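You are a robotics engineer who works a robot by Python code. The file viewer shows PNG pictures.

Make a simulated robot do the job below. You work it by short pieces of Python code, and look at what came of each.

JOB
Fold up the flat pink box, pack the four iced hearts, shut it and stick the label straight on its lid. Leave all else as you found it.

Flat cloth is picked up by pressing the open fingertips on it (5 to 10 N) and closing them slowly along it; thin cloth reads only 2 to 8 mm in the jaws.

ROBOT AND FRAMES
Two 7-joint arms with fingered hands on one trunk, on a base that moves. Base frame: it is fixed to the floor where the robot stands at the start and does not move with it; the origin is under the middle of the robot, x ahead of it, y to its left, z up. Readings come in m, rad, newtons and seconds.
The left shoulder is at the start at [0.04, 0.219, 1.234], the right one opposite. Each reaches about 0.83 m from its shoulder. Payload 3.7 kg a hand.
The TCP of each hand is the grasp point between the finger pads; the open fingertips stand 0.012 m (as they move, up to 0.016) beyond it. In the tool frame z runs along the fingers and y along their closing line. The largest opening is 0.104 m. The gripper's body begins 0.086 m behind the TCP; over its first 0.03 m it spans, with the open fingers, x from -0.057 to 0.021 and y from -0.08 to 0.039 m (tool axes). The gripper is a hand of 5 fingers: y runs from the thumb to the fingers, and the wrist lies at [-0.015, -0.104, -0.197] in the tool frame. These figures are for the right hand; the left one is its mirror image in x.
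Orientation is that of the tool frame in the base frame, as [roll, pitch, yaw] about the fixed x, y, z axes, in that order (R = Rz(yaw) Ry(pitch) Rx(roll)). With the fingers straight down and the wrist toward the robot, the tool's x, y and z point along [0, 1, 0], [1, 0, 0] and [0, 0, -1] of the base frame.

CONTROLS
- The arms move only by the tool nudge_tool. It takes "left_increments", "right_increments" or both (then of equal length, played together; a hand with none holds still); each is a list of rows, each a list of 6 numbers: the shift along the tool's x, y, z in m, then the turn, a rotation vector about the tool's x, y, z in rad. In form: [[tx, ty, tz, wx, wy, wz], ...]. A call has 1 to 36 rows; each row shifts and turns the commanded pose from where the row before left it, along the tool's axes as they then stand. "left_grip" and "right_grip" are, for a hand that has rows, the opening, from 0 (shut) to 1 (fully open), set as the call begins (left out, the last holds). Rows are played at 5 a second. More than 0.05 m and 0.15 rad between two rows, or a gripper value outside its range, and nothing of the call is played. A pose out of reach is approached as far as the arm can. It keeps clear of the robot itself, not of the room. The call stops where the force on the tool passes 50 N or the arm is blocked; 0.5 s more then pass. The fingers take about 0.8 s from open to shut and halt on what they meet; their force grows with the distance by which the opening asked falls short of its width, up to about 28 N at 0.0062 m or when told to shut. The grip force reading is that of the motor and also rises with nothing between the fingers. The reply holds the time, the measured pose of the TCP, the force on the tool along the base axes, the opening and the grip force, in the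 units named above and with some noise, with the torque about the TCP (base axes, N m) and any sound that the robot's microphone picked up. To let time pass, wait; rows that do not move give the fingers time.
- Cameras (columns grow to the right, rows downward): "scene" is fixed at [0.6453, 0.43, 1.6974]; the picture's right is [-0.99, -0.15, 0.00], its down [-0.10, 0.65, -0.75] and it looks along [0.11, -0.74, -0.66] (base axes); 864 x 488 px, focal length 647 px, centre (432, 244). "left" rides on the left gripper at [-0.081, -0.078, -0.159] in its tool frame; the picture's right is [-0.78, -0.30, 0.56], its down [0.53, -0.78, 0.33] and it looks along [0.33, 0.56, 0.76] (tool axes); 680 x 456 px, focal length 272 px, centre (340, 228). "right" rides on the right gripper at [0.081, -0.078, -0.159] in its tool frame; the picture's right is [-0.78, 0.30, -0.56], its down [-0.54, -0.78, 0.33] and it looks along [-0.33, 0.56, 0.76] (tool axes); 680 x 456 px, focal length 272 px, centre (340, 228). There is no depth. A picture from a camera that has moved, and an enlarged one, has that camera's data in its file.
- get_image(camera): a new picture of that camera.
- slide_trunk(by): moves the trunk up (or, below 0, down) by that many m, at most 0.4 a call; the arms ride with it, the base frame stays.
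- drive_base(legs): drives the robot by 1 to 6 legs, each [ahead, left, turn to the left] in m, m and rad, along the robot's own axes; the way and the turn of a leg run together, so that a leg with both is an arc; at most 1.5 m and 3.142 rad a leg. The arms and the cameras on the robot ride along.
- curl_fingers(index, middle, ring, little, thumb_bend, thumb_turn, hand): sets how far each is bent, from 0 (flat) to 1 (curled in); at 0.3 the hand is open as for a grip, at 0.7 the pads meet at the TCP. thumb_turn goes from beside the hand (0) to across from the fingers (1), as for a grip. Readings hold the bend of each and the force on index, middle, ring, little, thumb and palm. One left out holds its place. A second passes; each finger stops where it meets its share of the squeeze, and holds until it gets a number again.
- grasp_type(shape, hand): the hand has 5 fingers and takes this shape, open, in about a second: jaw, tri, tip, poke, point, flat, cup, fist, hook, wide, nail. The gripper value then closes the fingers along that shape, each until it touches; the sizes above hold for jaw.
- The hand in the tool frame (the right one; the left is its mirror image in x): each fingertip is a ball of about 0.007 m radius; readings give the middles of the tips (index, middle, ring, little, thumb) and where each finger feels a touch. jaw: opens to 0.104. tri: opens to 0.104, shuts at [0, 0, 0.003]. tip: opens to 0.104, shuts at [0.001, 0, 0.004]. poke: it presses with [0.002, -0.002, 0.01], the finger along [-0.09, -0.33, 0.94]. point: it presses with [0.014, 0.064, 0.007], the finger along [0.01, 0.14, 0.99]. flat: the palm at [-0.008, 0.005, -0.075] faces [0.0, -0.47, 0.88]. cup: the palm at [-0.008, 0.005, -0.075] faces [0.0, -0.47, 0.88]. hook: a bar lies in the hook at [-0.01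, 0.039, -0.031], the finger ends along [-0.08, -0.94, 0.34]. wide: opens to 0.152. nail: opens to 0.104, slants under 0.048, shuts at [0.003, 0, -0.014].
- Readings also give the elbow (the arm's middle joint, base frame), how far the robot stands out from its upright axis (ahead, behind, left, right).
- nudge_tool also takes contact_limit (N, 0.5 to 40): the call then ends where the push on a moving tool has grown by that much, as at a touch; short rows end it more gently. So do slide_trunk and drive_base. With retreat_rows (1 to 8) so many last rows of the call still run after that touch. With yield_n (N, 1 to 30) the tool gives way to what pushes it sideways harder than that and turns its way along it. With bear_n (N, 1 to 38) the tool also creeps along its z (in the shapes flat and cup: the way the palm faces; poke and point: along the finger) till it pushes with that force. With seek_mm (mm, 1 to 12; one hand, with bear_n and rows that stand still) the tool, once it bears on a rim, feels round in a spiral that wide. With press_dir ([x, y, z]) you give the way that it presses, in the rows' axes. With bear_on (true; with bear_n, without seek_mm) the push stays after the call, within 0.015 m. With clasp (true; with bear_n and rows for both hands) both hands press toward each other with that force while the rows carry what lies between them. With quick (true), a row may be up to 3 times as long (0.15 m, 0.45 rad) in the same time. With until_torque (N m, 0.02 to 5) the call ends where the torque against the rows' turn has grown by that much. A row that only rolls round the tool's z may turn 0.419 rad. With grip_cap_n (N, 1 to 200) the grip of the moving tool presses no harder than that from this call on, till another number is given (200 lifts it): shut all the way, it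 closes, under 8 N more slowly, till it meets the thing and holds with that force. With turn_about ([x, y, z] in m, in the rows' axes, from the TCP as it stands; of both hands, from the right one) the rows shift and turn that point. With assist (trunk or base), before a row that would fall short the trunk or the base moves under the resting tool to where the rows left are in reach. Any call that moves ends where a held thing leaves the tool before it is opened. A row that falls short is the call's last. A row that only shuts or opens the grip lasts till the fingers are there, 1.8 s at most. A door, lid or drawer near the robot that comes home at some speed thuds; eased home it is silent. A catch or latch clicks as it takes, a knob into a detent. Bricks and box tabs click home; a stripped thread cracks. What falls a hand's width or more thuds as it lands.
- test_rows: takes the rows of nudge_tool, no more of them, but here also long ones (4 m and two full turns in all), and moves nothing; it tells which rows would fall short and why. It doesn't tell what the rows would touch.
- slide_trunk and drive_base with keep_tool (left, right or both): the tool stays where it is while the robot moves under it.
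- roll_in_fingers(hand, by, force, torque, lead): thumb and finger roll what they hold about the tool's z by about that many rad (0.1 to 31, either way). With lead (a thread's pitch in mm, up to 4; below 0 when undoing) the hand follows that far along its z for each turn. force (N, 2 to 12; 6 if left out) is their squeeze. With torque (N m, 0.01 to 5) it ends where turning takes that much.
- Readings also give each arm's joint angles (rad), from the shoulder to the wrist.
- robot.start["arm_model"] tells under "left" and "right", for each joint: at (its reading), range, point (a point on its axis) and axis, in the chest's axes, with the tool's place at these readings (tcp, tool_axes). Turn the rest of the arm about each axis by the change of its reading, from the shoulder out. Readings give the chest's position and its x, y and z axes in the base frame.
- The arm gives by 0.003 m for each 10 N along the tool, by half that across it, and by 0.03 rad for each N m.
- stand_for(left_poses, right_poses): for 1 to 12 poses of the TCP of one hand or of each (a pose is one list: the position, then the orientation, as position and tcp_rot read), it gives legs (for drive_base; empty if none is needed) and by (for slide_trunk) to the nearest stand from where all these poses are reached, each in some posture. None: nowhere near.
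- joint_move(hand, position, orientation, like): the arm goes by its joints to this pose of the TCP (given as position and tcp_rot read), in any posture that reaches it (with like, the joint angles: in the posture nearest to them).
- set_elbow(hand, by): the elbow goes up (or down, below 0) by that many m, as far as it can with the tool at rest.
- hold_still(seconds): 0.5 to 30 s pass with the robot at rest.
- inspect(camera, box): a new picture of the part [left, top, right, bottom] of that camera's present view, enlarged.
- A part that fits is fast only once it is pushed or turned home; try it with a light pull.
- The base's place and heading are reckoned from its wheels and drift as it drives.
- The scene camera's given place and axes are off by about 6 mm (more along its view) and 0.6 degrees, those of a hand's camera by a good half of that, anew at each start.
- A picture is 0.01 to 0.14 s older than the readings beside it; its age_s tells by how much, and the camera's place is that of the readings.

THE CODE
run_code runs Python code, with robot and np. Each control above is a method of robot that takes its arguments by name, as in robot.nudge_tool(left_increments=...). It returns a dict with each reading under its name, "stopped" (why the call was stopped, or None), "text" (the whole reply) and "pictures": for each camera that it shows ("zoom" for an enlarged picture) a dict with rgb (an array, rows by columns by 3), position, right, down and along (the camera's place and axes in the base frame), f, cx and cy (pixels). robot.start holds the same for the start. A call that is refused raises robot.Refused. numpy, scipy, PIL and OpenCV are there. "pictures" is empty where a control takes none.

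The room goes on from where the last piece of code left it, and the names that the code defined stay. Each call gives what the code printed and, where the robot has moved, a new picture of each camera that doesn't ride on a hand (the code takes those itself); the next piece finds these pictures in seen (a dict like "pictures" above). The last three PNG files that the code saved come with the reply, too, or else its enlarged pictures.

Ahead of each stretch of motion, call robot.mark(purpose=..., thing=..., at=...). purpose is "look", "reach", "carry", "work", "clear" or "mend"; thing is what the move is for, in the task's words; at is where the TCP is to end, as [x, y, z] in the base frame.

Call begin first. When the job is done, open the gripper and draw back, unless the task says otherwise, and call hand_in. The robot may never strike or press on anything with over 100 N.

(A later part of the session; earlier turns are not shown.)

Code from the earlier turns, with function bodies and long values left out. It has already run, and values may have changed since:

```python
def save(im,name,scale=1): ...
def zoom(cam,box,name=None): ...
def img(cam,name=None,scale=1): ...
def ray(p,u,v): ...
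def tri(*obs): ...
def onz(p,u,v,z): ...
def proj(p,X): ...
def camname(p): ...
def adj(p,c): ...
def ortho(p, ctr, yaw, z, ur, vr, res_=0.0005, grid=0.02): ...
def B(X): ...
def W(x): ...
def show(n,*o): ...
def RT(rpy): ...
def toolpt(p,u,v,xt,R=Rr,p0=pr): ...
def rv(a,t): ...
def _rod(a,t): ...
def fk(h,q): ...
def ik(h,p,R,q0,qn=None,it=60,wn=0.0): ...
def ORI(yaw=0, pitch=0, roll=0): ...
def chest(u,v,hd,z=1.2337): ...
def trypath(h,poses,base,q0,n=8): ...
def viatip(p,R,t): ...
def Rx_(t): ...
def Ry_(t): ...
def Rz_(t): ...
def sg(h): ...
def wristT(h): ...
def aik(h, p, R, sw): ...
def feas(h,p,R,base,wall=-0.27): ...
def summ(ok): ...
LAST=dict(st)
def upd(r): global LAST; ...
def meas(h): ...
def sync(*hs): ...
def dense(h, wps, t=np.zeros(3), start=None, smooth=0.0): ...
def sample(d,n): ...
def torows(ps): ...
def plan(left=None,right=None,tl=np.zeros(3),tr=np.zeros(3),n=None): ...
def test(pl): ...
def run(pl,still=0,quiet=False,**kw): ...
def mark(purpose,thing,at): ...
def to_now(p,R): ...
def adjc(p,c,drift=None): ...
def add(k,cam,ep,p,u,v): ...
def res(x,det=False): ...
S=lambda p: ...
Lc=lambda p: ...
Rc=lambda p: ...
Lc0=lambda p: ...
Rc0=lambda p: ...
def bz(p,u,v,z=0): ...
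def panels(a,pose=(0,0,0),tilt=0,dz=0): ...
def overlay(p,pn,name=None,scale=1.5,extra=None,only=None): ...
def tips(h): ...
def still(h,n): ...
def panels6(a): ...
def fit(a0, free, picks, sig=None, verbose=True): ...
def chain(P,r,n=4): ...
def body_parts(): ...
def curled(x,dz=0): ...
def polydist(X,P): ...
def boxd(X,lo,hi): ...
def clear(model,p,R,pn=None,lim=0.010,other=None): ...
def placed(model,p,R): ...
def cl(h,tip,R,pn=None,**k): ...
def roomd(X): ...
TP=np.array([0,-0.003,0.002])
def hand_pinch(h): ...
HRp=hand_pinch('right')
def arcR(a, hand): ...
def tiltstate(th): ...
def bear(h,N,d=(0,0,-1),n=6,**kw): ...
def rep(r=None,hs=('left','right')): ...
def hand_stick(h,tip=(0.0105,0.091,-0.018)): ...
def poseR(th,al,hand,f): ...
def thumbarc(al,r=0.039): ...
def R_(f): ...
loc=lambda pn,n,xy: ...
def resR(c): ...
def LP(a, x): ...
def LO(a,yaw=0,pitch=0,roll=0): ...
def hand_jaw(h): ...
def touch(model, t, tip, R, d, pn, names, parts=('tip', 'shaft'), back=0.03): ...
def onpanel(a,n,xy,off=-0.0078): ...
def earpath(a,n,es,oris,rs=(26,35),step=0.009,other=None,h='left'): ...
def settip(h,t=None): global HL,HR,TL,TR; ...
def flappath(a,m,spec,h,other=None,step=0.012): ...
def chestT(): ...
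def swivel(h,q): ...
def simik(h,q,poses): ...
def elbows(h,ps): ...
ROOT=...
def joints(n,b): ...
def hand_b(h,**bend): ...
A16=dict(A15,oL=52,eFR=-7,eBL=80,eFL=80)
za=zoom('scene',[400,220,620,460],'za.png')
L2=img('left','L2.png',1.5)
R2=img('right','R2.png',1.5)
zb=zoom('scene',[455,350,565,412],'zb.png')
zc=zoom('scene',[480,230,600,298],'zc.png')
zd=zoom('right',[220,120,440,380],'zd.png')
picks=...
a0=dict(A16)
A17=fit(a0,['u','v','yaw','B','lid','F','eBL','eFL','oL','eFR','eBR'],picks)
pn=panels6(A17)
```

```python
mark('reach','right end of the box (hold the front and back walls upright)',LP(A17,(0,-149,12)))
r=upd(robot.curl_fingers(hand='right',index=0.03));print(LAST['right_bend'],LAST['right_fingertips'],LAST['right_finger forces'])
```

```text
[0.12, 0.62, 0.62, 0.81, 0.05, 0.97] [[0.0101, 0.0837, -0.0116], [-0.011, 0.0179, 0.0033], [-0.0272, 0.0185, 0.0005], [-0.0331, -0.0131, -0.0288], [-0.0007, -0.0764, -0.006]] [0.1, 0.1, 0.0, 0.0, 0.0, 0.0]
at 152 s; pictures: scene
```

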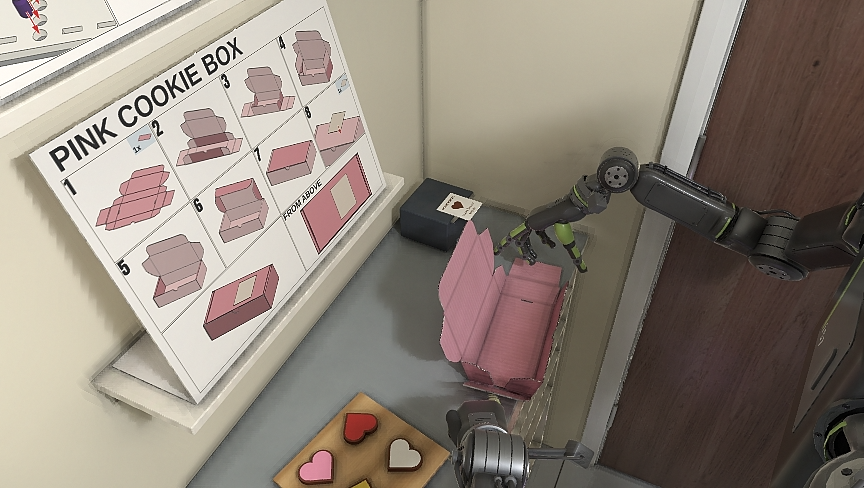

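```python
def hand_m(h,tp=None):
    # model from measured bends, tips corrected to the readings
    bd=LAST[h+'_bend'];tp=np.array(LAST[h+'_fingertips'] if tp is None else tp);d=body_parts()
    for k,n in enumerate(['index','middle','ring','little','thumb']):
        t=tp[k]*([-1,1,1] if h=='left' else [1,1,1])
        bs=np.linspace(0,1,101);e=[np.linalg.norm((joints(n,b)[2]-t)[1:]) for b in bs];J=joints(n,bs[int(np.argmin(e))]);dl=t-J[2]
        J=J+np.outer([0.3,0.7,1],dl)
        d[n]=chain([ROOT[n],*J],[0.018,0.012,0.0095,0.0075] if n=='thumb' else [0.011,0.0095,0.0085,0.007])
    if h=='left':
        for k in d: d[k]=d[k]*[-1,1,1,1]
    return d
def wallang(model,p,R,a,part,w):
    X=p+model[part][:,:3]@R.T;r=model[part][:,3]
    for ang in np.arange(110,a[w]-0.01,-0.5):
        b=dict(a);b[w]=ang;pn=panels6(b)
        names=[w,'e'+w+'R']+(['dR','lid'] if w=='B' else [])
        ds={n:(polydist(X,pn[n])-r).min() for n in names}
        if min(ds.values())<=0: return ang,min(ds,key=ds.get)
    return a[w],None
HM=hand_m('right');TMr=np.array(LAST['right_fingertips'][1])
Rg=LO(A17,0,0,15)
for vv in (-149,-145):
  for uu in (13,16):
    print('u,v',uu,vv)
    for z in (44,35,25,15,6):
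        tip=LP(A17,(uu,vv,z));p=tip-Rg@TMr
        loc=lambda X:np.round((Rz_(np.radians(-A17['yaw']))@(X-np.array([A17['u'],A17['v'],0])/1000))*1000)
        print('  z',z,wallang(HM,p,Rg,A17,'index','B'),wallang(HM,p,Rg,A17,'thumb','F'),wallang(HM,p,Rg,A17,'palm','B'),'idx',loc(p+Rg@np.array(LAST['right_fingertips'][0])),'th',loc(p+Rg@np.array(LAST['right_fingertips'][4])),clear(HM,p,Rg,None,0.008))
```

```text
u,v 13 -149
  z 44 (np.float64(104.0), 'dR') (71.87100576575806, None) (np.float64(104.0), 'dR') idx [  79. -132.   64.] th [ -81. -141.   56.] 
  z 35 (np.float64(105.5), 'dR') (71.87100576575806, None) (np.float64(106.0), 'dR') idx [  79. -132.   55.] th [ -81. -141.   47.] 
  z 25 (np.float64(107.0), 'dR') (71.87100576575806, None) (np.float64(110.0), 'dR') idx [  79. -132.   45.] th [ -81. -141.   37.] 
  z 15 (np.float64(108.5), 'dR') (71.87100576575806, None) (np.float64(110.0), 'dR') idx [  79. -132.   35.] th [ -81. -141.   27.] 
  z 6 (np.float64(110.0), 'dR') (np.float64(83.5), 'eFR') (np.float64(110.0), 'dR') idx [  79. -132.   26.] th [ -81. -141.   18.] ring-table:-1 middle-table:1
u,v 16 -149
  z 44 (np.float64(103.0), 'dR') (71.87100576575806, None) (np.float64(103.0), 'dR') idx [  82. -132.   64.] th [ -78. -141.   56.] 
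  z 35 (np.float64(104.0), 'dR') (71.87100576575806, None) (np.float64(105.0), 'dR') idx [  82. -132.   55.] th [ -78. -141.   47.] 
  z 25 (np.float64(105.5), 'dR') (71.87100576575806, None) (np.float64(109.5), 'dR') idx [  82. -132.   45.] th [ -78. -141.   37.] 
  z 15 (np.float64(107.0), 'dR') (np.float64(78.0), 'eFR') (np.float64(110.0), 'dR') idx [  82. -132.   35.] th [ -78. -141.   27.] 
  z 6 (np.float64(107.5), 'dR') (np.float64(89.0), 'eFR') (np.float64(110.0), 'dR') idx [  82. -132.   26.] th [ -78. -141.   18.] ring-table:-1 middle-table:1
u,v 13 -145
  z 44 (np.float64(105.5), 'dR') (71.87100576575806, None) (np.float64(106.0), 'dR') idx [  79. -128.   64.] th [ -81. -137.   56.] 
  z 35 (np.float64(107.0), 'dR') (71.87100576575806, None) (np.float64(110.0), 'dR') idx [  79. -128.   55.] th [ -81. -137.   47.] 
  z 25 (np.float64(108.5), 'dR') (71.87100576575806, None) (np.float64(110.0), 'dR') idx [  79. -128.   45.] th [ -81. -137.   37.] 
  z 15 (np.float64(110.0), 'dR') (np.float64(74.5), 'eFR') (np.float64(110.0), 'dR') idx [  79. -128.   35.] th [ -81. -137.   27.] 
  z 6 (np.float64(110.0), 'dR') (np.float64(85.5), 'eFR') (np.float64(110.0), 'dR') idx [  79. -128.   26.] th [ -81. -137.   18.] ring-table:-1 middle-table:1
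u,v 16 -145
  z 44 (np.float64(104.5), 'dR') (71.87100576575806, None) (np.float64(105.0), 'dR') idx [  82. -128.   64.] th [ -78. -137.   56.] 
  z 35 (np.float64(105.5), 'dR') (71.87100576575806, None) (np.float64(109.5), 'dR') idx [  82. -128.   55.] th [ -78. -137.   47.] 
  z 25 (np.float64(107.0), 'dR') (71.87100576575806, None) (np.float64(110.0), 'dR') idx [  82. -128.   45.] th [ -78. -137.   37.] 
  z 15 (np.float64(109.0), 'dR') (np.float64(80.5), 'eFR') (np.float64(110.0), 'dR') idx [  82. -128.   35.] th [ -78. -137.   27.] 
  z 6 (np.float64(110.0), 'dR') (np.float64(90.5), 'eFR') (np.float64(110.0), 'dR') idx [  82. -128.   26.] th [ -78. -137.   18.] ring-table:-1 middle-table:1
at 152 s; pictures: none, as the robot has not moved
```

```python
def wallang(model,p,R,a,part,w,side='R'):
    X=p+model[part][:,:3]@R.T;r=model[part][:,3]
    for ang in np.arange(100,a[w]-0.01,-0.5):
        b=dict(a);b[w]=ang;pn=panels6(b)
        if min((polydist(X,pn[n])-r).min() for n in [w,'e'+w+side])<=0: return float(ang)
    return round(a[w],1)
def dflap(model,p,R,a,ang,side='R'):
    b=dict(a);b['B']=ang;pn=panels6(b);o=[]
    for k,Sg in model.items():
        X=p+Sg[:,:3]@R.T;o.append((round(1000*(polydist(X,pn['d'+side])-Sg[:,3]).min()),k))
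    return min(o)
def loc(X,a): return np.round(((np.array(X)-np.array([a['u'],a['v'],0])/1000)@Rz_(np.radians(a['yaw'])))*1000,1)
for (uu,vv,yw) in ((13,-149,0),(13,-153,0),(10,-151,0),(13,-149,-4)):
    Rg=LO(A17,yw,0,15)
    print('u,v',uu,vv,yw)
    for z in (35,25,15,6):
        tip=LP(A17,(uu,vv,z));p=tip-Rg@TMr
        print('  z',z,wallang(HM,p,Rg,A17,'index','B'),wallang(HM,p,Rg,A17,'thumb','F'),dflap(HM,p,Rg,A17,70),dflap(HM,p,Rg,A17,88),'idx',loc(p+Rg@np.array(LAST['right_fingertips'][0]),A17),'th',loc(p+Rg@np.array(LAST['right_fingertips'][4]),A17))
print(loc(tips('right'),A17))
```

```text
u,v 13 -149 0
  z 35 70.2 71.9 (1, 'index') (-4, 'index') idx [  78.8 -132.5   54.9] th [ -81.3 -141.5   46.6]
  z 25 70.2 71.9 (6, 'index') (0, 'index') idx [  78.8 -132.5   44.9] th [ -81.3 -141.5   36.6]
  z 15 70.2 71.9 (11, 'index') (4, 'index') idx [  78.8 -132.5   34.9] th [ -81.3 -141.5   26.6]
  z 6 81.5 83.5 (16, 'index') (9, 'index') idx [  78.8 -132.5   25.9] th [ -81.3 -141.5   17.6]
u,v 13 -153 0
  z 35 70.2 71.9 (4, 'index') (-1, 'index') idx [  78.8 -136.5   54.9] th [ -81.3 -145.5   46.6]
  z 25 70.2 71.9 (9, 'index') (3, 'index') idx [  78.8 -136.5   44.9] th [ -81.3 -145.5   36.6]
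  z 15 70.2 71.9 (14, 'index') (8, 'index') idx [  78.8 -136.5   34.9] th [ -81.3 -145.5   26.6]
  z 6 78.0 79.5 (19, 'index') (12, 'index') idx [  78.8 -136.5   25.9] th [ -81.3 -145.5   17.6]
u,v 10 -151 0
  z 35 70.2 71.9 (4, 'index') (-3, 'index') idx [  75.8 -134.5   54.9] th [ -84.3 -143.5   46.6]
  z 25 70.2 71.9 (9, 'index') (2, 'index') idx [  75.8 -134.5   44.9] th [ -84.3 -143.5   36.6]
  z 15 73.5 71.9 (14, 'index') (7, 'index') idx [  75.8 -134.5   34.9] th [ -84.3 -143.5   26.6]
  z 6 84.0 75.0 (19, 'index') (12, 'index') idx [  75.8 -134.5   25.9] th [ -84.3 -143.5   17.6]
u,v 13 -149 -4
  z 35 70.2 71.9 (4, 'index') (-2, 'index') idx [  79.8 -137.1   54.9] th [ -80.5 -134.9   46.6]
  z 25 70.2 71.9 (9, 'index') (2, 'index') idx [  79.8 -137.1   44.9] th [ -80.5 -134.9   36.6]
  z 15 70.2 77.0 (14, 'index') (6, 'index') idx [  79.8 -137.1   34.9] th [ -80.5 -134.9   26.6]
  z 6 77.0 87.0 (18, 'index') (11, 'index') idx [  79.8 -137.1   25.9] th [ -80.5 -134.9   17.6]
[[  75.4 -150.4   61. ]
 [   8.5 -165.3   43.8]
 [   8.7 -181.7   42.2]
 [ -22.  -194.5   70.2]
 [ -85.  -155.8   59.5]]
at 152 s; pictures: none, as the robot has not moved
```

```python
Rg=LO(A17,0,0,15)
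mark('reach','right end of the box (pin the flap, stand the front and back walls up)',LP(A17,(13,-149,8))-Rg@TMr)
pl=plan(right=[(LP(A17,(12,-159,28)),Rg,0.012),(LP(A17,(13,-150,14)),Rg,0.007),(LP(A17,(13,-149,8)),Rg,0.004)],tr=TMr)
elbows('right',pl['right'])
t=test(pl)
if 'short' not in t['text'] or 'none' in t['text'].lower() or 'No row' in t['text']:
    r=run(pl)
    r=bear('right',7,n=5)
    print(loc(tips('right'),A17),LAST['right_bend'])
zb=zoom('scene',[455,350,565,412],'zb.png');zc=zoom('scene',[480,230,600,298],'zc.png');za=zoom('scene',[400,220,620,460],'za.png')
```

```text
right elbow v min -0.241 max -0.226, wrist v min -0.243; last q [ 0.32  0.55 -0.21  1.56  0.88 -1.14 -0.03] swivel 33
rows 6 TEST: every row is in reach
right fingertips at the last pose, as now bent (base frame): [[0.66, -0.457, 0.849], [0.592, -0.462, 0.828], [0.589, -0.478, 0.828], [0.556, -0.485, 0.854], [0.501, -0.438, 0.84]]
extra {'right_touch': [None, None, [-0.0314, 0.0168, 0.0072], None, [0.0028, -0.0631, -0.0176]]}
right tcp [-0.02   -0.1519  0.0153] err [ 2.1 -0.8  1.2] 0.004 F [ 0.3 -1.   5.6] M [-0.16 -0.07  0.06] w 0.161 ff [0.0, 0.1, 4.5, 0.1, 1.1, 0.1]
    q [0.321, 0.548, -0.208, 1.571, 0.876, -1.141, -0.026] elbow [-0.406 -0.229  0.158] index [  73.8 -135.2   40.3] [0.0119, 0.0952, -0.0224]
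{'left_mean force': [0.14, 0.36, -0.23], 'right_mean force': [-0.77, -0.15, 6.8], 'right_still pressing with': 7, 'right_touch': [None, None, [-0.0324, 0.0166, 0.0082], None, [0.0025, -0.0628, -0.0178]]}
right tcp [-0.0198 -0.1508  0.0155] err [0. 0. 0.] 0.000 F [-1.5 -0.9  6.6] M [-0.13 -0.04  0.03] w 0.1596 ff [0.0, 0.0, 5.8, 0.0, 1.8, 0.0]
    q [0.321, 0.546, -0.209, 1.571, 0.874, -1.14, -0.026] elbow [-0.406 -0.229  0.158] index [  73.9 -133.8   40.8] [0.0119, 0.0952, -0.0224]
[0.0, 0.62, 0.63, 0.9, 0.0, 0.97] [0.0119, 0.0952, -0.0224] [[ 0.0739 -0.1338  0.0408]
 [-0.0006 -0.1584  0.0089]
 [ 0.0003 -0.1761  0.008 ]]
[[  92.5 -133.    40.8]
 [  15.6 -148.9    8.9]
 [  14.5 -166.7    8. ]
 [ -17.7 -182.8   54.5]
 [ -80.7 -143.1   20.8]] [0.0, 0.62, 0.63, 0.9, 0.0, 0.97]
at 155 s; pictures: scene, zb.png, zc.png, za.png
```

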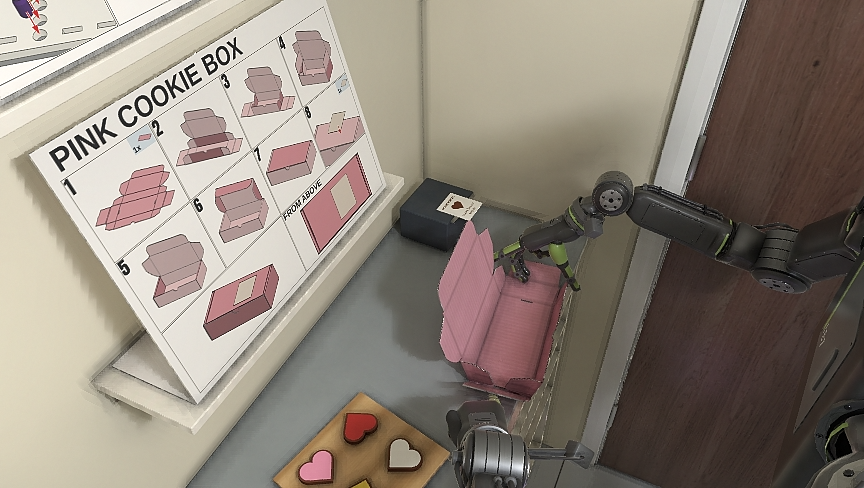

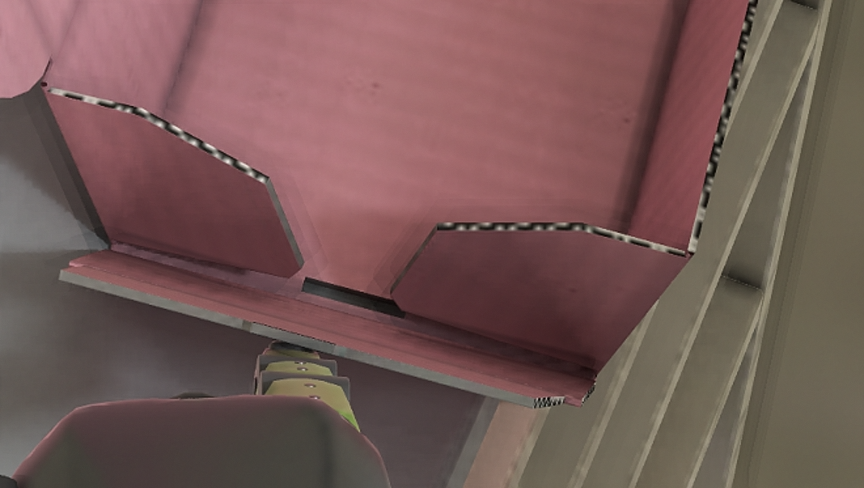

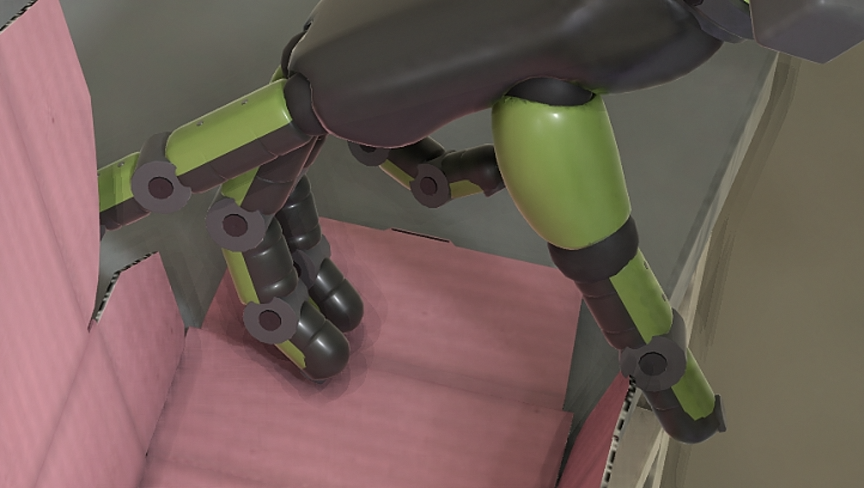

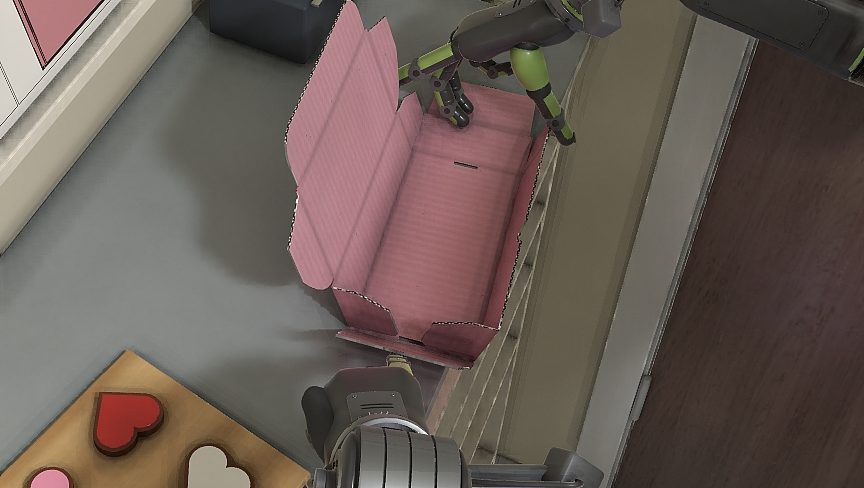

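```python
def walls(a,extra=()):
    z=zoom('scene',[455,350,565,412]);return z
mark('work','front and back walls of the box (stand them upright)',meas('right')[0])
r=upd(robot.curl_fingers(hand='right',index=0.24,thumb_bend=0.25))
print(LAST['right_bend'],LAST['right_fingertips'],LAST['right_finger forces'],r.get('right_touch'));rep(r,('right',))
zb=zoom('scene',[455,350,565,412],'zb.png');zc=zoom('scene',[480,230,600,298],'zc.png');R2=img('right','R2.png',1.5)
print([list(np.round(x,4)) for x in [TP]], {k:np.round(v[-1],3) for k,v in HRp.items()})
```

```text
[0.17, 0.62, 0.62, 0.9, 0.11, 0.97] [[0.0091, 0.077, -0.0067], [-0.0114, 0.0181, 0.0046], [-0.0281, 0.0179, 0.0007], [-0.0322, -0.0151, -0.0489], [-0.0023, -0.0741, -0.0064]] [1.6, 0.1, 4.9, 0.1, 3.3, 0.1] [[0.0117, 0.0627, -0.0218], None, [-0.0317, 0.0179, 0.0079], None, [0.0026, -0.0597, -0.0178]]
right tcp [-0.0174 -0.1515  0.0165] err [ 2.4 -0.7  1. ] 0.004 F [-0.8 -0.1  9.3] M [-0.04 -0.    0.07] w 0.138 ff [1.6, 0.1, 4.9, 0.1, 3.3, 0.1]
    q [0.325, 0.548, -0.209, 1.569, 0.878, -1.141, -0.028] elbow [-0.409 -0.227  0.158] index [  58.2 -135.2   25.8] [0.0091, 0.077, -0.0067]
[[np.float64(0.0), np.float64(-0.003), np.float64(0.002)]] {'palm': array([-0.031, -0.045, -0.127,  0.022]), 'wrist': array([-0.015, -0.104, -0.197,  0.058]), 'cam': array([ 0.02 , -0.075, -0.155,  0.012]), 'fingers': array([-0.007,  0.005,  0.004,  0.007]), 'thumb': array([ 0.   , -0.008,  0.003,  0.008]), 'fist': array([-0.044, -0.009, -0.068,  0.007])}
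at 156 s; pictures: scene, zb.png, zc.png, R2.png
```

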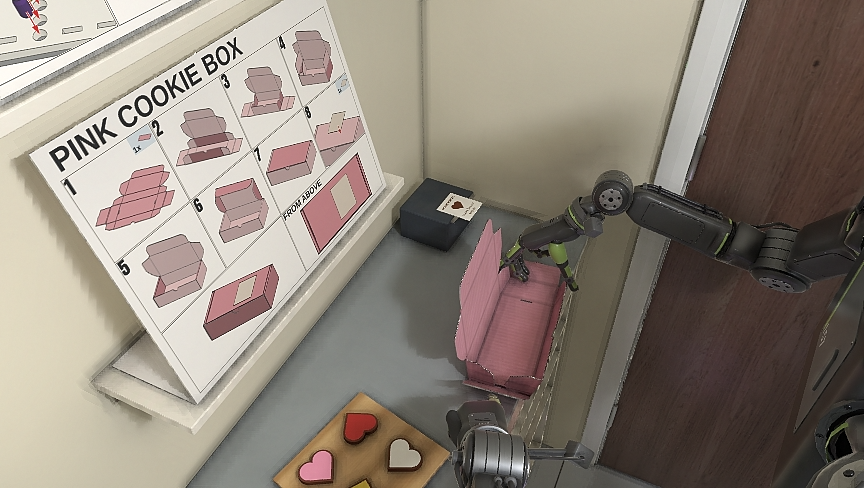

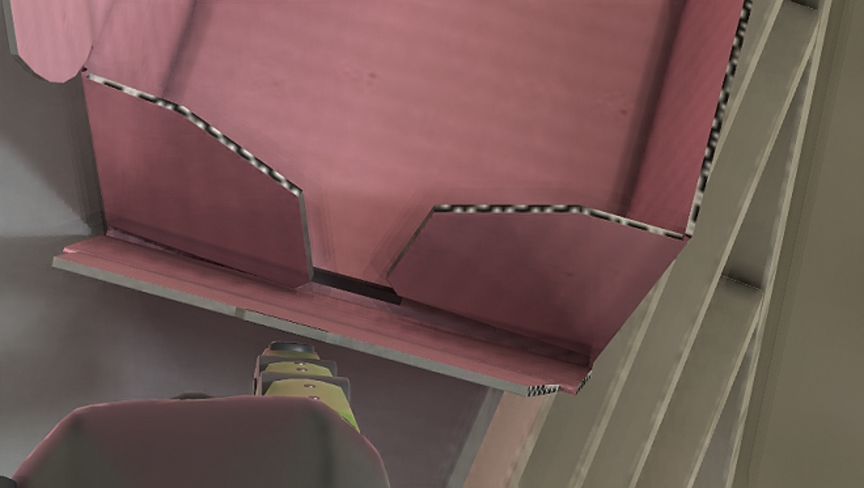

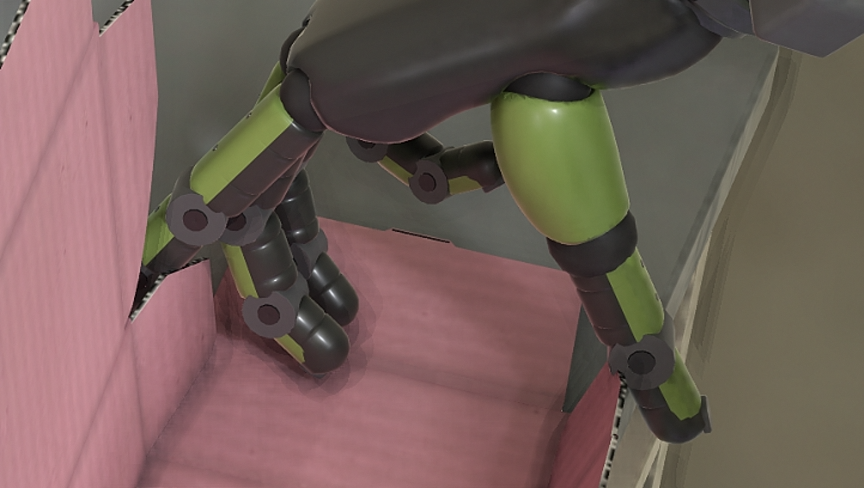

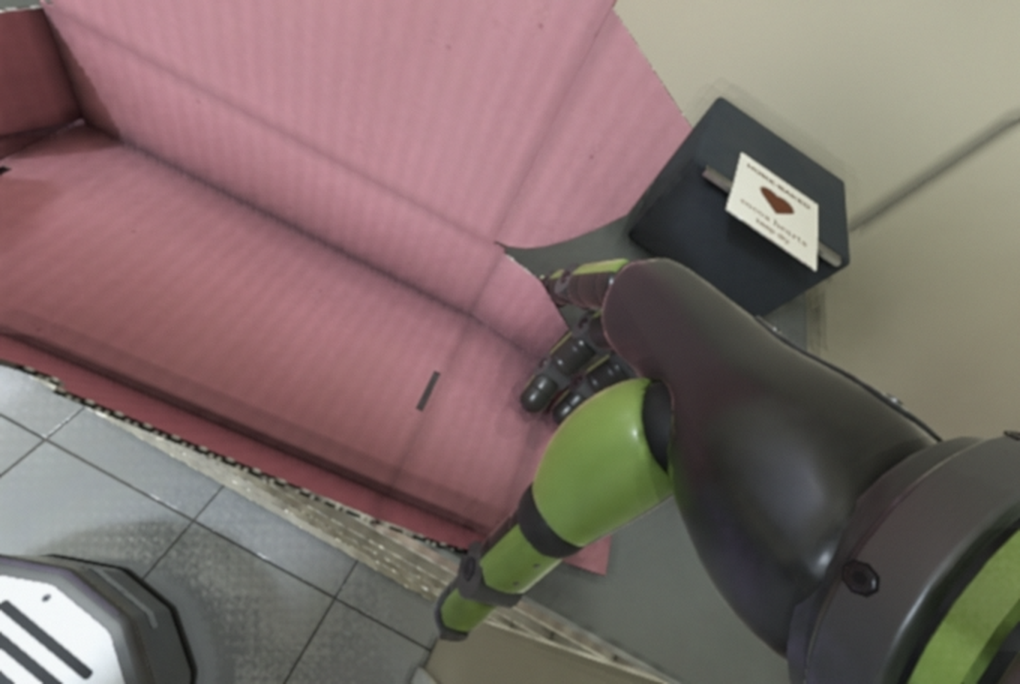

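```python
picks=[(S(zb),1.0,[('B',(103.5,50.5),85,73),('F',(103.5,50.5),687,237),('eBL',3,302,192),('eFL',3,434,209),('iL',2,53,260),('iL',3,532,390),('base',(0,101.3),357,286),('eBL',4,181,109),('eFL',4,579,209)]),
       (S(zc),1.0,[('iR',3,586,271),('eBR',3,209,260),('B',(-103.5,50.5),131,317),('eFR',3,622,375)]),
       (Rc(R2),1.5,[('base',(0,-101.3),428,391),('B',(-103.5,50.5),503,247),('iR',3,605,574)])]
A18=fit(A17,['u','v','yaw','z','roll','tilt','B','F','eBL','eFL','oL','eFR','eBR'],picks,sig={'z':3,'roll':3,'tilt':3})
overlay(S(zb),panels6(A18),'o1.png',1.0)
print(loc(tips('right'),A18))
```

```text
resid mm iR 3 [-1.9  1.1]
  resid mm eFR 3 [ 0.6 -5.6]
fit {'u': '-31.5±0.7', 'v': '-11.5±0.7', 'yaw': '6.7±0.2', 'z': '1.7±1.0', 'roll': '0.4±0.3', 'tilt': '0.0±0.5', 'B': '80.8±0.9', 'F': '72.6±0.9', 'eBL': '80.8±1.7', 'eFL': '81.0±1.8', 'oL': '50.3±0.6', 'eFR': '-4.6±2.1', 'eBR': '12.6±1.8'} rms 1.03
[[  74.6 -133.4   25.8]
 [  15.9 -150.5    9.2]
 [  15.7 -167.6    8.7]
 [ -17.5 -184.4   55.4]
 [ -76.4 -144.8   21.6]]
at 156 s; pictures: o1.png
```

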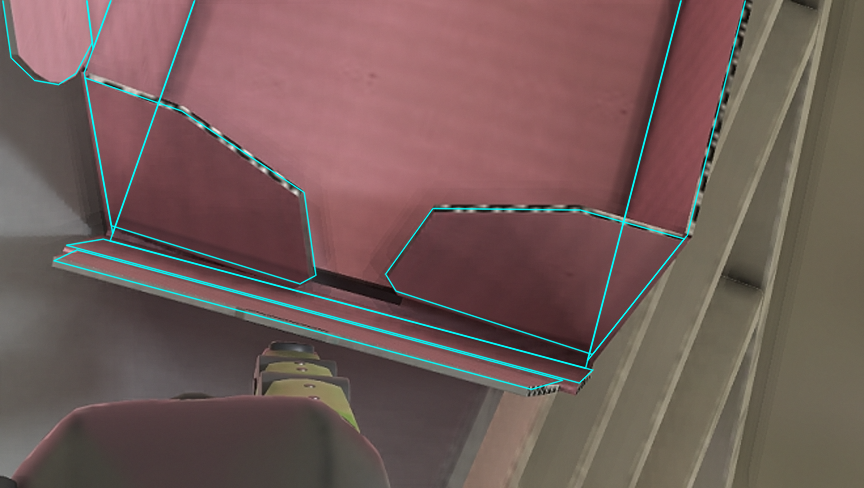

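```python
r=upd(robot.curl_fingers(hand='right',thumb_turn=0.8,thumb_bend=0.18))
print(LAST['right_bend'],LAST['right_fingertips'],LAST['right_finger forces'],r.get('right_touch'));rep(r,('right',))
print(loc(tips('right'),A18))
zb=zoom('scene',[455,350,565,412],'zb.png');zc=zoom('scene',[480,230,600,298],'zc.png');R2=img('right','R2.png',1.5)
```

```text
[0.26, 0.62, 0.63, 0.9, 0.35, 0.85] [[0.0108, 0.0662, -0.001], [-0.0104, 0.0172, 0.0035], [-0.0281, 0.0166, -0.0013], [-0.0322, -0.0151, -0.0489], [0.0224, -0.0675, -0.002]] [0.8, 0.9, 3.8, 0.1, 0.8, 0.1] [[0.0141, 0.0509, -0.0244], [-0.0039, 0.042, -0.016], [-0.031, 0.0155, 0.0066], None, [0.0203, -0.0524, -0.0203]]
right tcp [-0.0174 -0.1501  0.0156] err [2.4 0.6 0.1] 0.005 F [-0.2  0.4  4.3] M [ 0.02 -0.07  0.  ] w 0.1189 ff [0.8, 0.9, 3.8, 0.1, 0.8, 0.1]
    q [0.321, 0.545, -0.209, 1.567, 0.876, -1.136, -0.028] elbow [-0.405 -0.225  0.16 ] index [  47.2 -132.4   19.8] [0.0108, 0.0662, -0.001]
[[  64.1 -129.3   19.8]
 [  15.1 -148.5    9.6]
 [  14.5 -166.9    9.7]
 [ -17.6 -183.1   54.4]
 [ -69.7 -118.2   22.8]]
at 158 s; pictures: scene, zb.png, zc.png, R2.png
```

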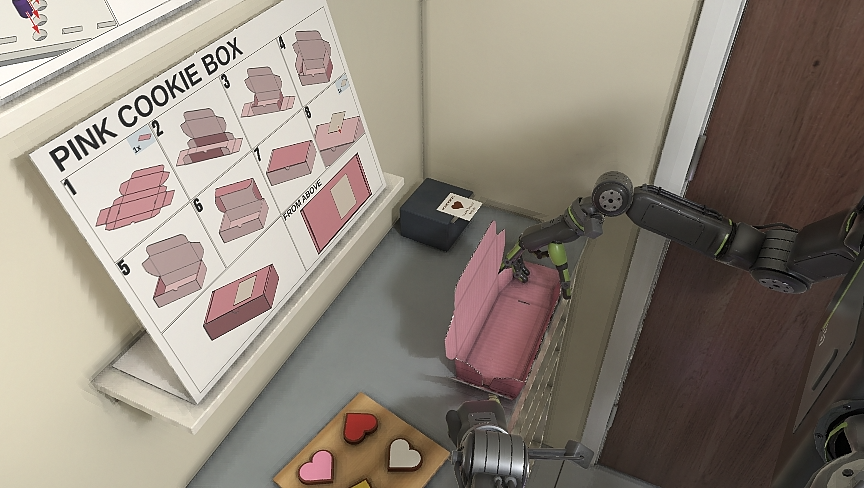

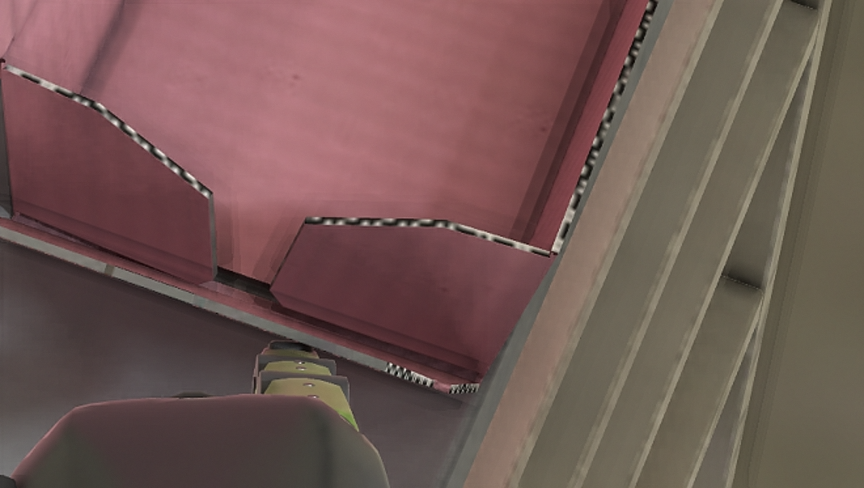

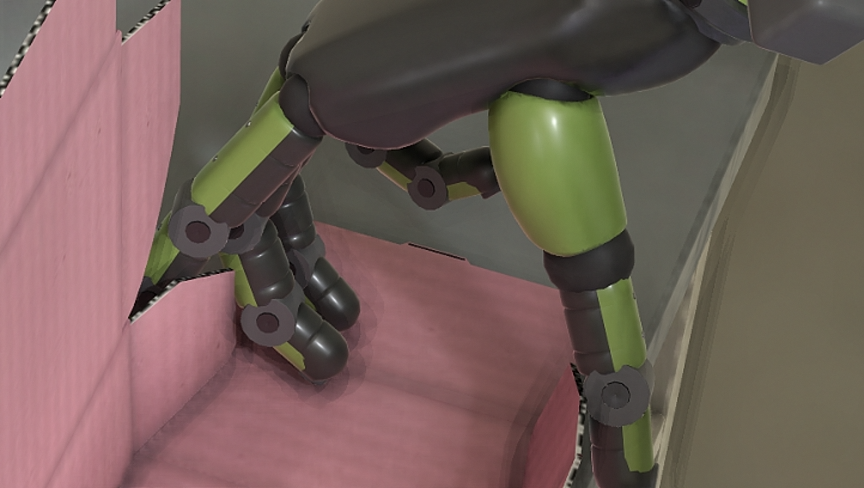

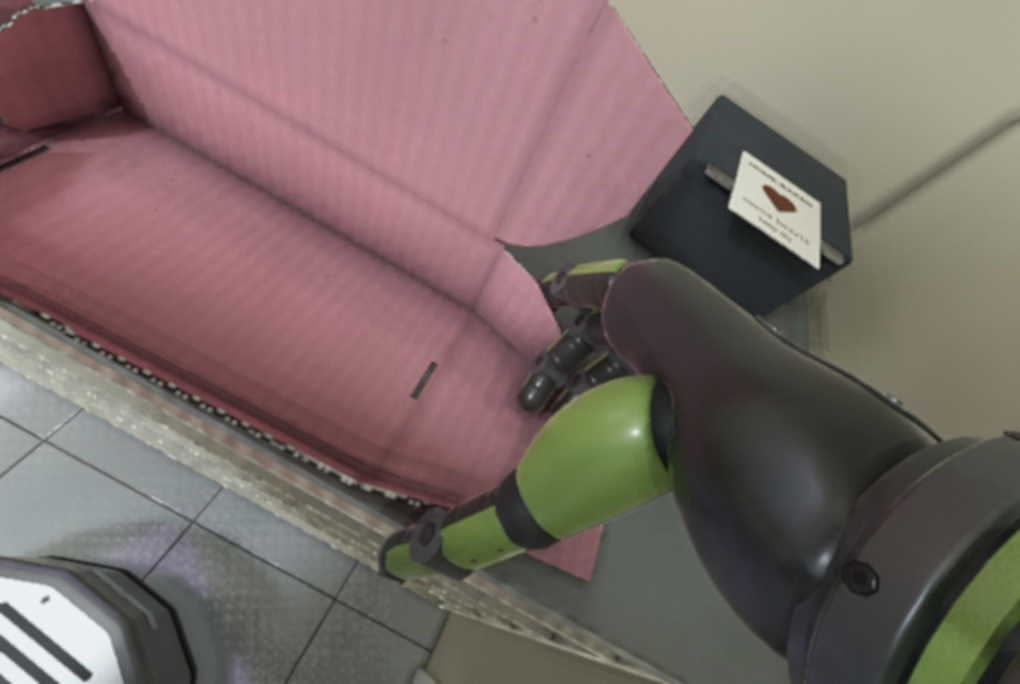

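```python
picks=[(S(zb),1.0,[('B',(103.5,50.5),3,64),('F',(103.5,50.5),555,254),('eBL',3,212,195),('eFL',3,306,220),('iL',3,398,374),('base',(0,101.3),254,286),('eBL',4,97,105),('eFL',4,445,223)]),
       (S(zc),1.0,[('eBR',3,231,270),('eBR',4,178,280),('B',(-103.5,50.5),130,319),('eFR',3,573,363),('B',(-103.5,0),133,455)]),
       (Rc(R2),1.5,[('base',(0,-101.3),424,381),('B',(-103.5,50.5),503,244),('iR',3,590,581),('B',(-103.5,0),476,310),('base',(11,101.3),47,148)])]
A19=fit(A18,['u','v','yaw','z','roll','tilt','B','F','eBL','eFL','oL','eFR','eBR'],picks,sig={'z':3,'roll':3,'tilt':3})
overlay(S(zb),panels6(A19),'o1.png',1.0);overlay(S(zc),panels6(A19),'o2.png',1.0)
L2=img('left');overlay(Lc(L2),panels6(A19),'o3.png',1.5)
print(loc(tips('right'),A19))
```

```text
resid mm B (-103.5, 0) [-2.9 -0.2]
fit {'u': '-20.8±0.5', 'v': '-5.4±0.5', 'yaw': '2.0±0.2', 'z': '0.3±0.6', 'roll': '-0.2±0.3', 'tilt': '-0.7±0.5', 'B': '84.0±0.9', 'F': '78.1±1.0', 'eBL': '82.2±1.8', 'eFL': '80.8±1.8', 'oL': '53.6±0.7', 'eFR': '8.0±1.6', 'eBR': '17.8±2.2'} rms 0.67
[[  63.5 -129.3   19.8]
 [  16.3 -152.5    9.6]
 [  17.2 -170.8    9.7]
 [ -13.4 -189.6   54.4]
 [ -70.6 -129.2   22.8]]
at 158 s; pictures: o1.png, o2.png, o3.png
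```

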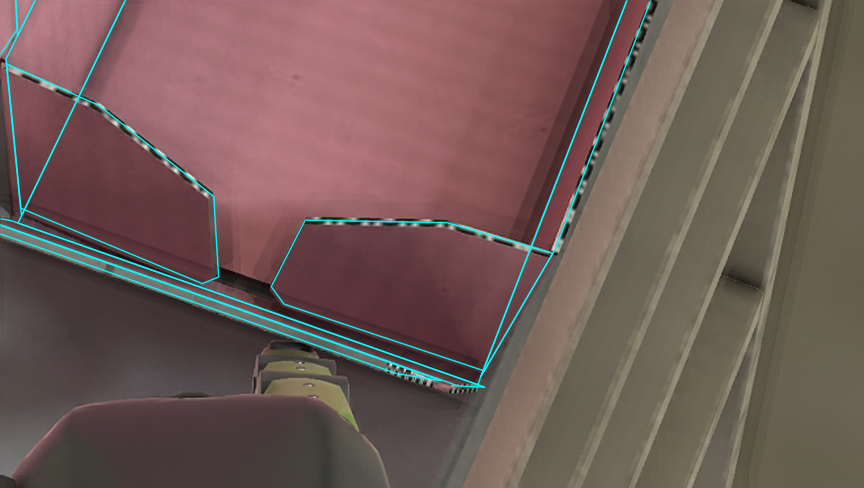

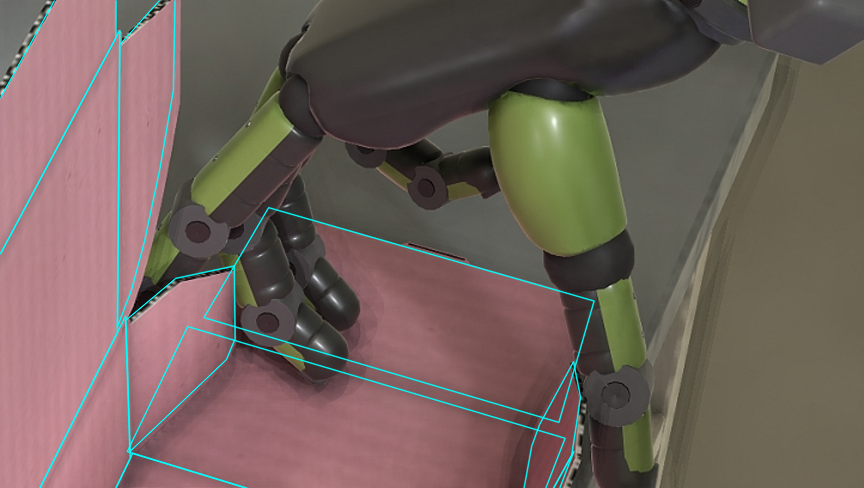

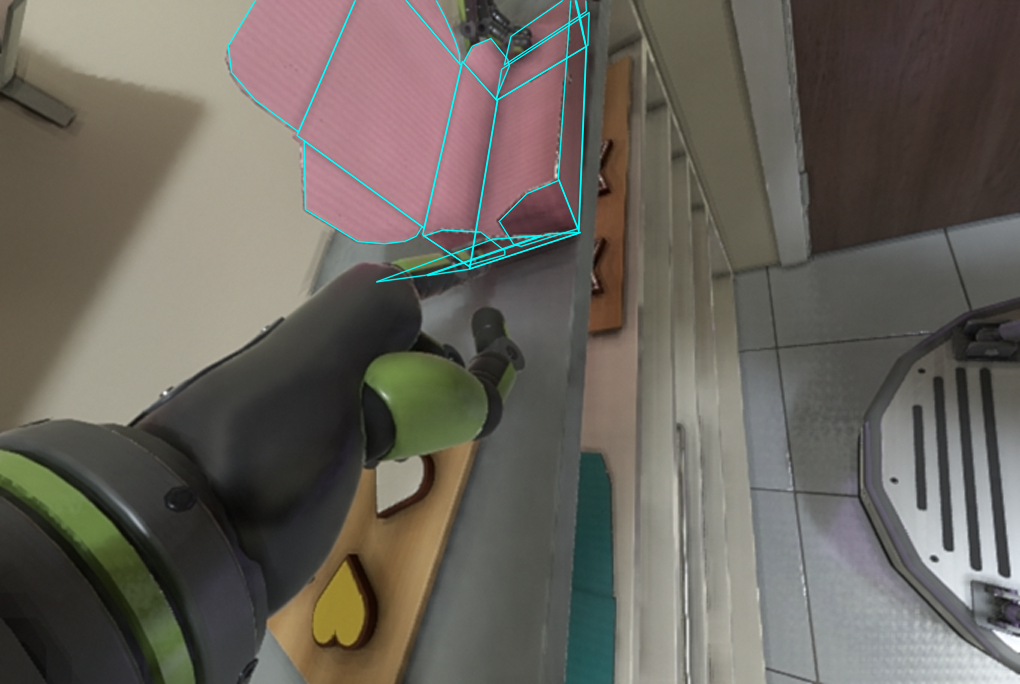

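```python
r=upd(robot.curl_fingers(hand='right',thumb_turn=0.76,thumb_bend=0.29))
print(LAST['right_bend'],LAST['right_fingertips'],LAST['right_finger forces'],r.get('right_touch'));rep(r,('right',))
mark('reach','left side wall of the box (pinch shape for rolling the inner wall)',LP(A19,(-10,185,50)))
r=upd(robot.grasp_type(hand='left',shape='tip'))
print(LAST['left_bend'],LAST['left_fingertips'],LAST['left_finger forces']);print(LAST['right_bend'],LAST['right_fingertips'],LAST['right_finger forces'],r.get('right_touch'))
print(loc(tips('right'),A19))
zb=zoom('scene',[440,345,560,413],'zb.png');zc=zoom('scene',[480,230,600,298],'zc.png');L2=img('left','L2.png',1.5);R2=img('right')
```

```text
[0.25, 0.62, 0.61, 0.9, 0.13, 0.76] [[0.0111, 0.0666, -0.0008], [-0.0104, 0.0172, 0.0035], [-0.0294, 0.0193, -0.0002], [-0.0322, -0.0151, -0.0489], [0.0405, -0.0743, -0.0118]] [0.8, 1.1, 4.7, 0.0, 0.0, 0.1] [[0.0139, 0.0516, -0.0236], [-0.0157, 0.015, 0.0121], [-0.0326, 0.0184, 0.0071], None, None]
right tcp [-0.0199 -0.1506  0.0154] err [-0.2  0.2 -0.1] 0.005 F [-1.5  0.2  6.6] M [-0.12 -0.1  -0.1 ] w 0.1286 ff [0.8, 1.1, 4.7, 0.0, 0.0, 0.1]
    q [0.319, 0.546, -0.209, 1.571, 0.873, -1.136, -0.024] elbow [-0.408 -0.229  0.157] index [  45.  -132.6   19.4] [0.0111, 0.0666, -0.0008]
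[0.32, 0.93, 0.96, 0.97, 0.33, 0.96] [[-0.0011, 0.0585, 0.0025], [0.0089, -0.0031, -0.0482], [0.0248, -0.0077, -0.0572], [0.0371, -0.01, -0.0631], [-0.0003, -0.0542, 0.0028]] [0.0, 0.0, 0.0, 0.0, 0.0, 0.0]
[0.25, 0.62, 0.63, 0.9, 0.11, 0.76] [[0.0111, 0.0666, -0.0008], [-0.011, 0.0174, 0.004], [-0.0287, 0.0177, -0.0008], [-0.0322, -0.0151, -0.0489], [0.0405, -0.0743, -0.0118]] [0.9, 2.4, 1.4, 0.1, 0.7, 0.0] [[0.0137, 0.0518, -0.0247], [-0.015, 0.0145, 0.0114], [-0.0327, 0.0154, 0.0071], None, [0.0307, -0.0571, -0.0233]]
[[  63.  -129.2   20.2]
 [  15.8 -153.4    9.5]
 [  17.6 -171.6    9.6]
 [ -14.2 -190.    54.9]
 [ -79.6 -115.4   37.1]]
at 163 s; pictures: scene, zb.png, zc.png, L2.png
```

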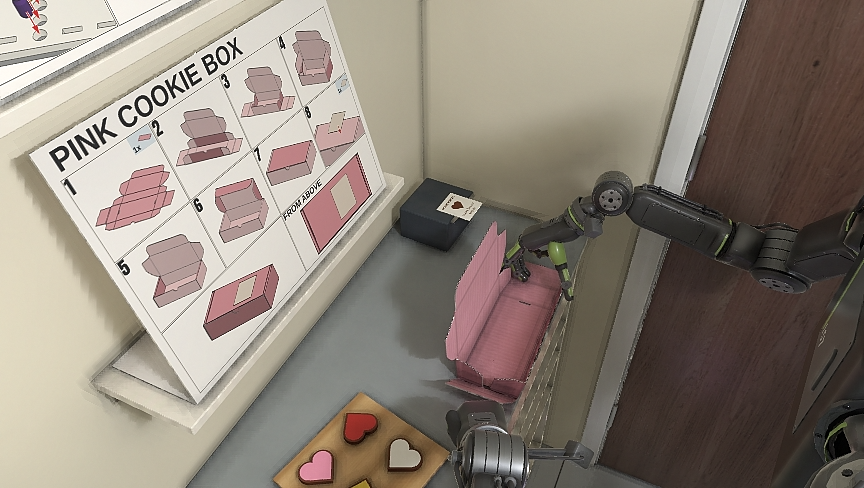

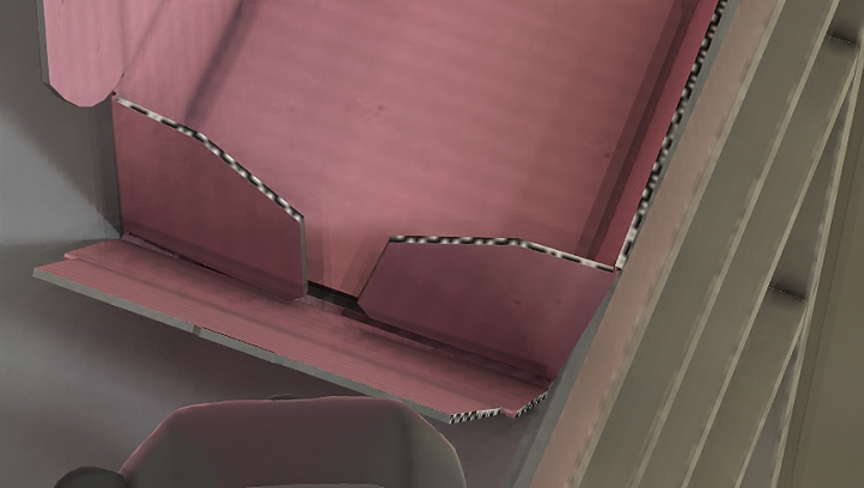

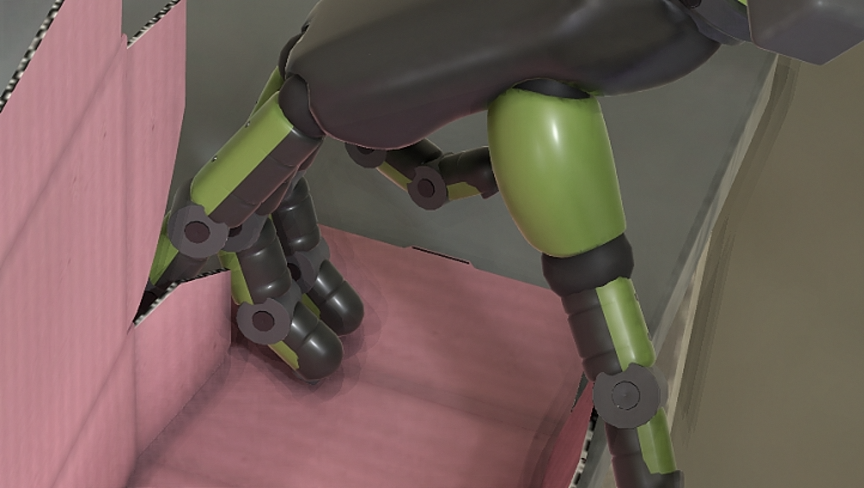

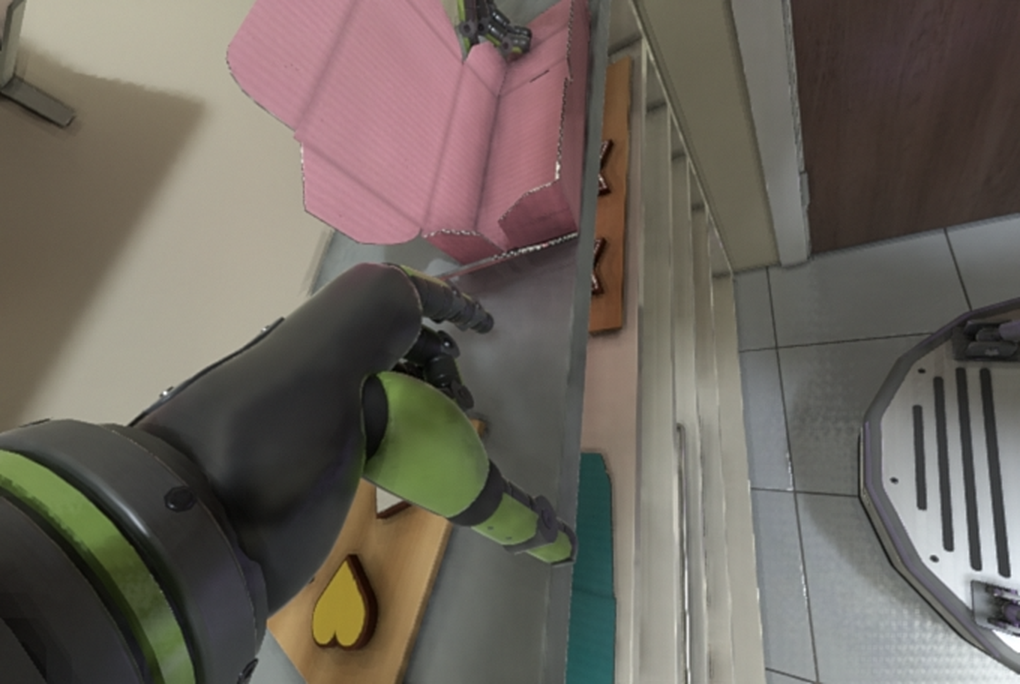

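```python
mark('work','front wall of the box (stand it upright)',meas('right')[0])
r=upd(robot.curl_fingers(hand='right',thumb_bend=0.28))
print(r['text'][-1500:])
print(loc(tips('right'),A19))
zb=zoom('scene',[440,345,560,413],'zb.png');zc=zoom('scene',[480,230,600,298],'zc.png');L2=img('left','L2.png',1.5);R2=img('right')
```

```text
tact_force: [-0.2, -0.8, -0.7]
left_mean force: [-0.06, -0.04, 0.04]
left_moment: [-0.03, 0.01, 0.0]
left_gripper_width: 0.0961
left_grasp_force: 0.0
left_shape: tip
left_bend: [0.32, 0.93, 0.95, 0.96, 0.3, 0.97]
left_finger forces: [0.0, 0.0, 0.0, 0.1, 0.1, 0.1]
left_fingertips: [[0.0001, 0.0577, 0.0013], [0.0084, -0.0044, -0.0466], [0.0247, -0.0076, -0.0566], [0.0367, -0.0082, -0.0625], [-0.0005, -0.0589, 0.0013]]
left_joint angles: [0.923, 0.998, -1.403, 2.044, 0.963, -0.682, 0.183]
left_elbow: [0.5903, 0.3448, 1.1235]
right_position: [0.5767, -0.4503, 0.8357]
right_tcp_rot: [3.134, -0.258, 1.393]
right_contact_force: [0.0, -1.9, 5.0]
right_mean force: [0.24, -0.16, 5.36]
right_moment: [-0.17, -0.06, -0.03]
right_gripper_width: 0.11
right_grasp_force: 3.2
right_shape: fingers
right_bend: [0.25, 0.61, 0.62, 0.9, 0.36, 0.81]
right_finger forces: [0.3, 1.0, 4.5, 0.0, 0.3, 0.0]
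right_fingertips: [[0.0097, 0.0673, -0.0011], [-0.0113, 0.0186, 0.0042], [-0.0284, 0.0187, -0.0011], [-0.0322, -0.0151, -0.0489], [0.028, -0.0571, 0.0006]]
right_touch: [-, [-0.0155, 0.0152, 0.0111], [-0.0323, 0.0151, 0.0073], -, -]
right_joint angles: [0.319, 0.546, -0.208, 1.569, 0.874, -1.136, -0.028]
right_elbow: [0.1828, -0.4114, 0.9785]
trunk travel left (down, up): [-0.471, 0.001]
robot x, y, heading: [0.2137, -0.0047, -0.445]
stands out: [0.591, 0.289, 0.543, 0.45]
chest position: [0.216, -0.0057, 1.2329]
chest axes: [[0.9051, -0.4252, -0.0014], [0.4252, 0.9051, -0.0002], [0.0014, -0.0004, 1.0]]
[[  62.1 -132.    18. ]
 [  15.1 -154.8    7.2]
 [  16.7 -172.6    7.9]
 [ -16.1 -191.2   52.9]
 [ -63.4 -123.9   20.1]]
at 169 s; pictures: scene, zb.png, zc.png, L2.png
```

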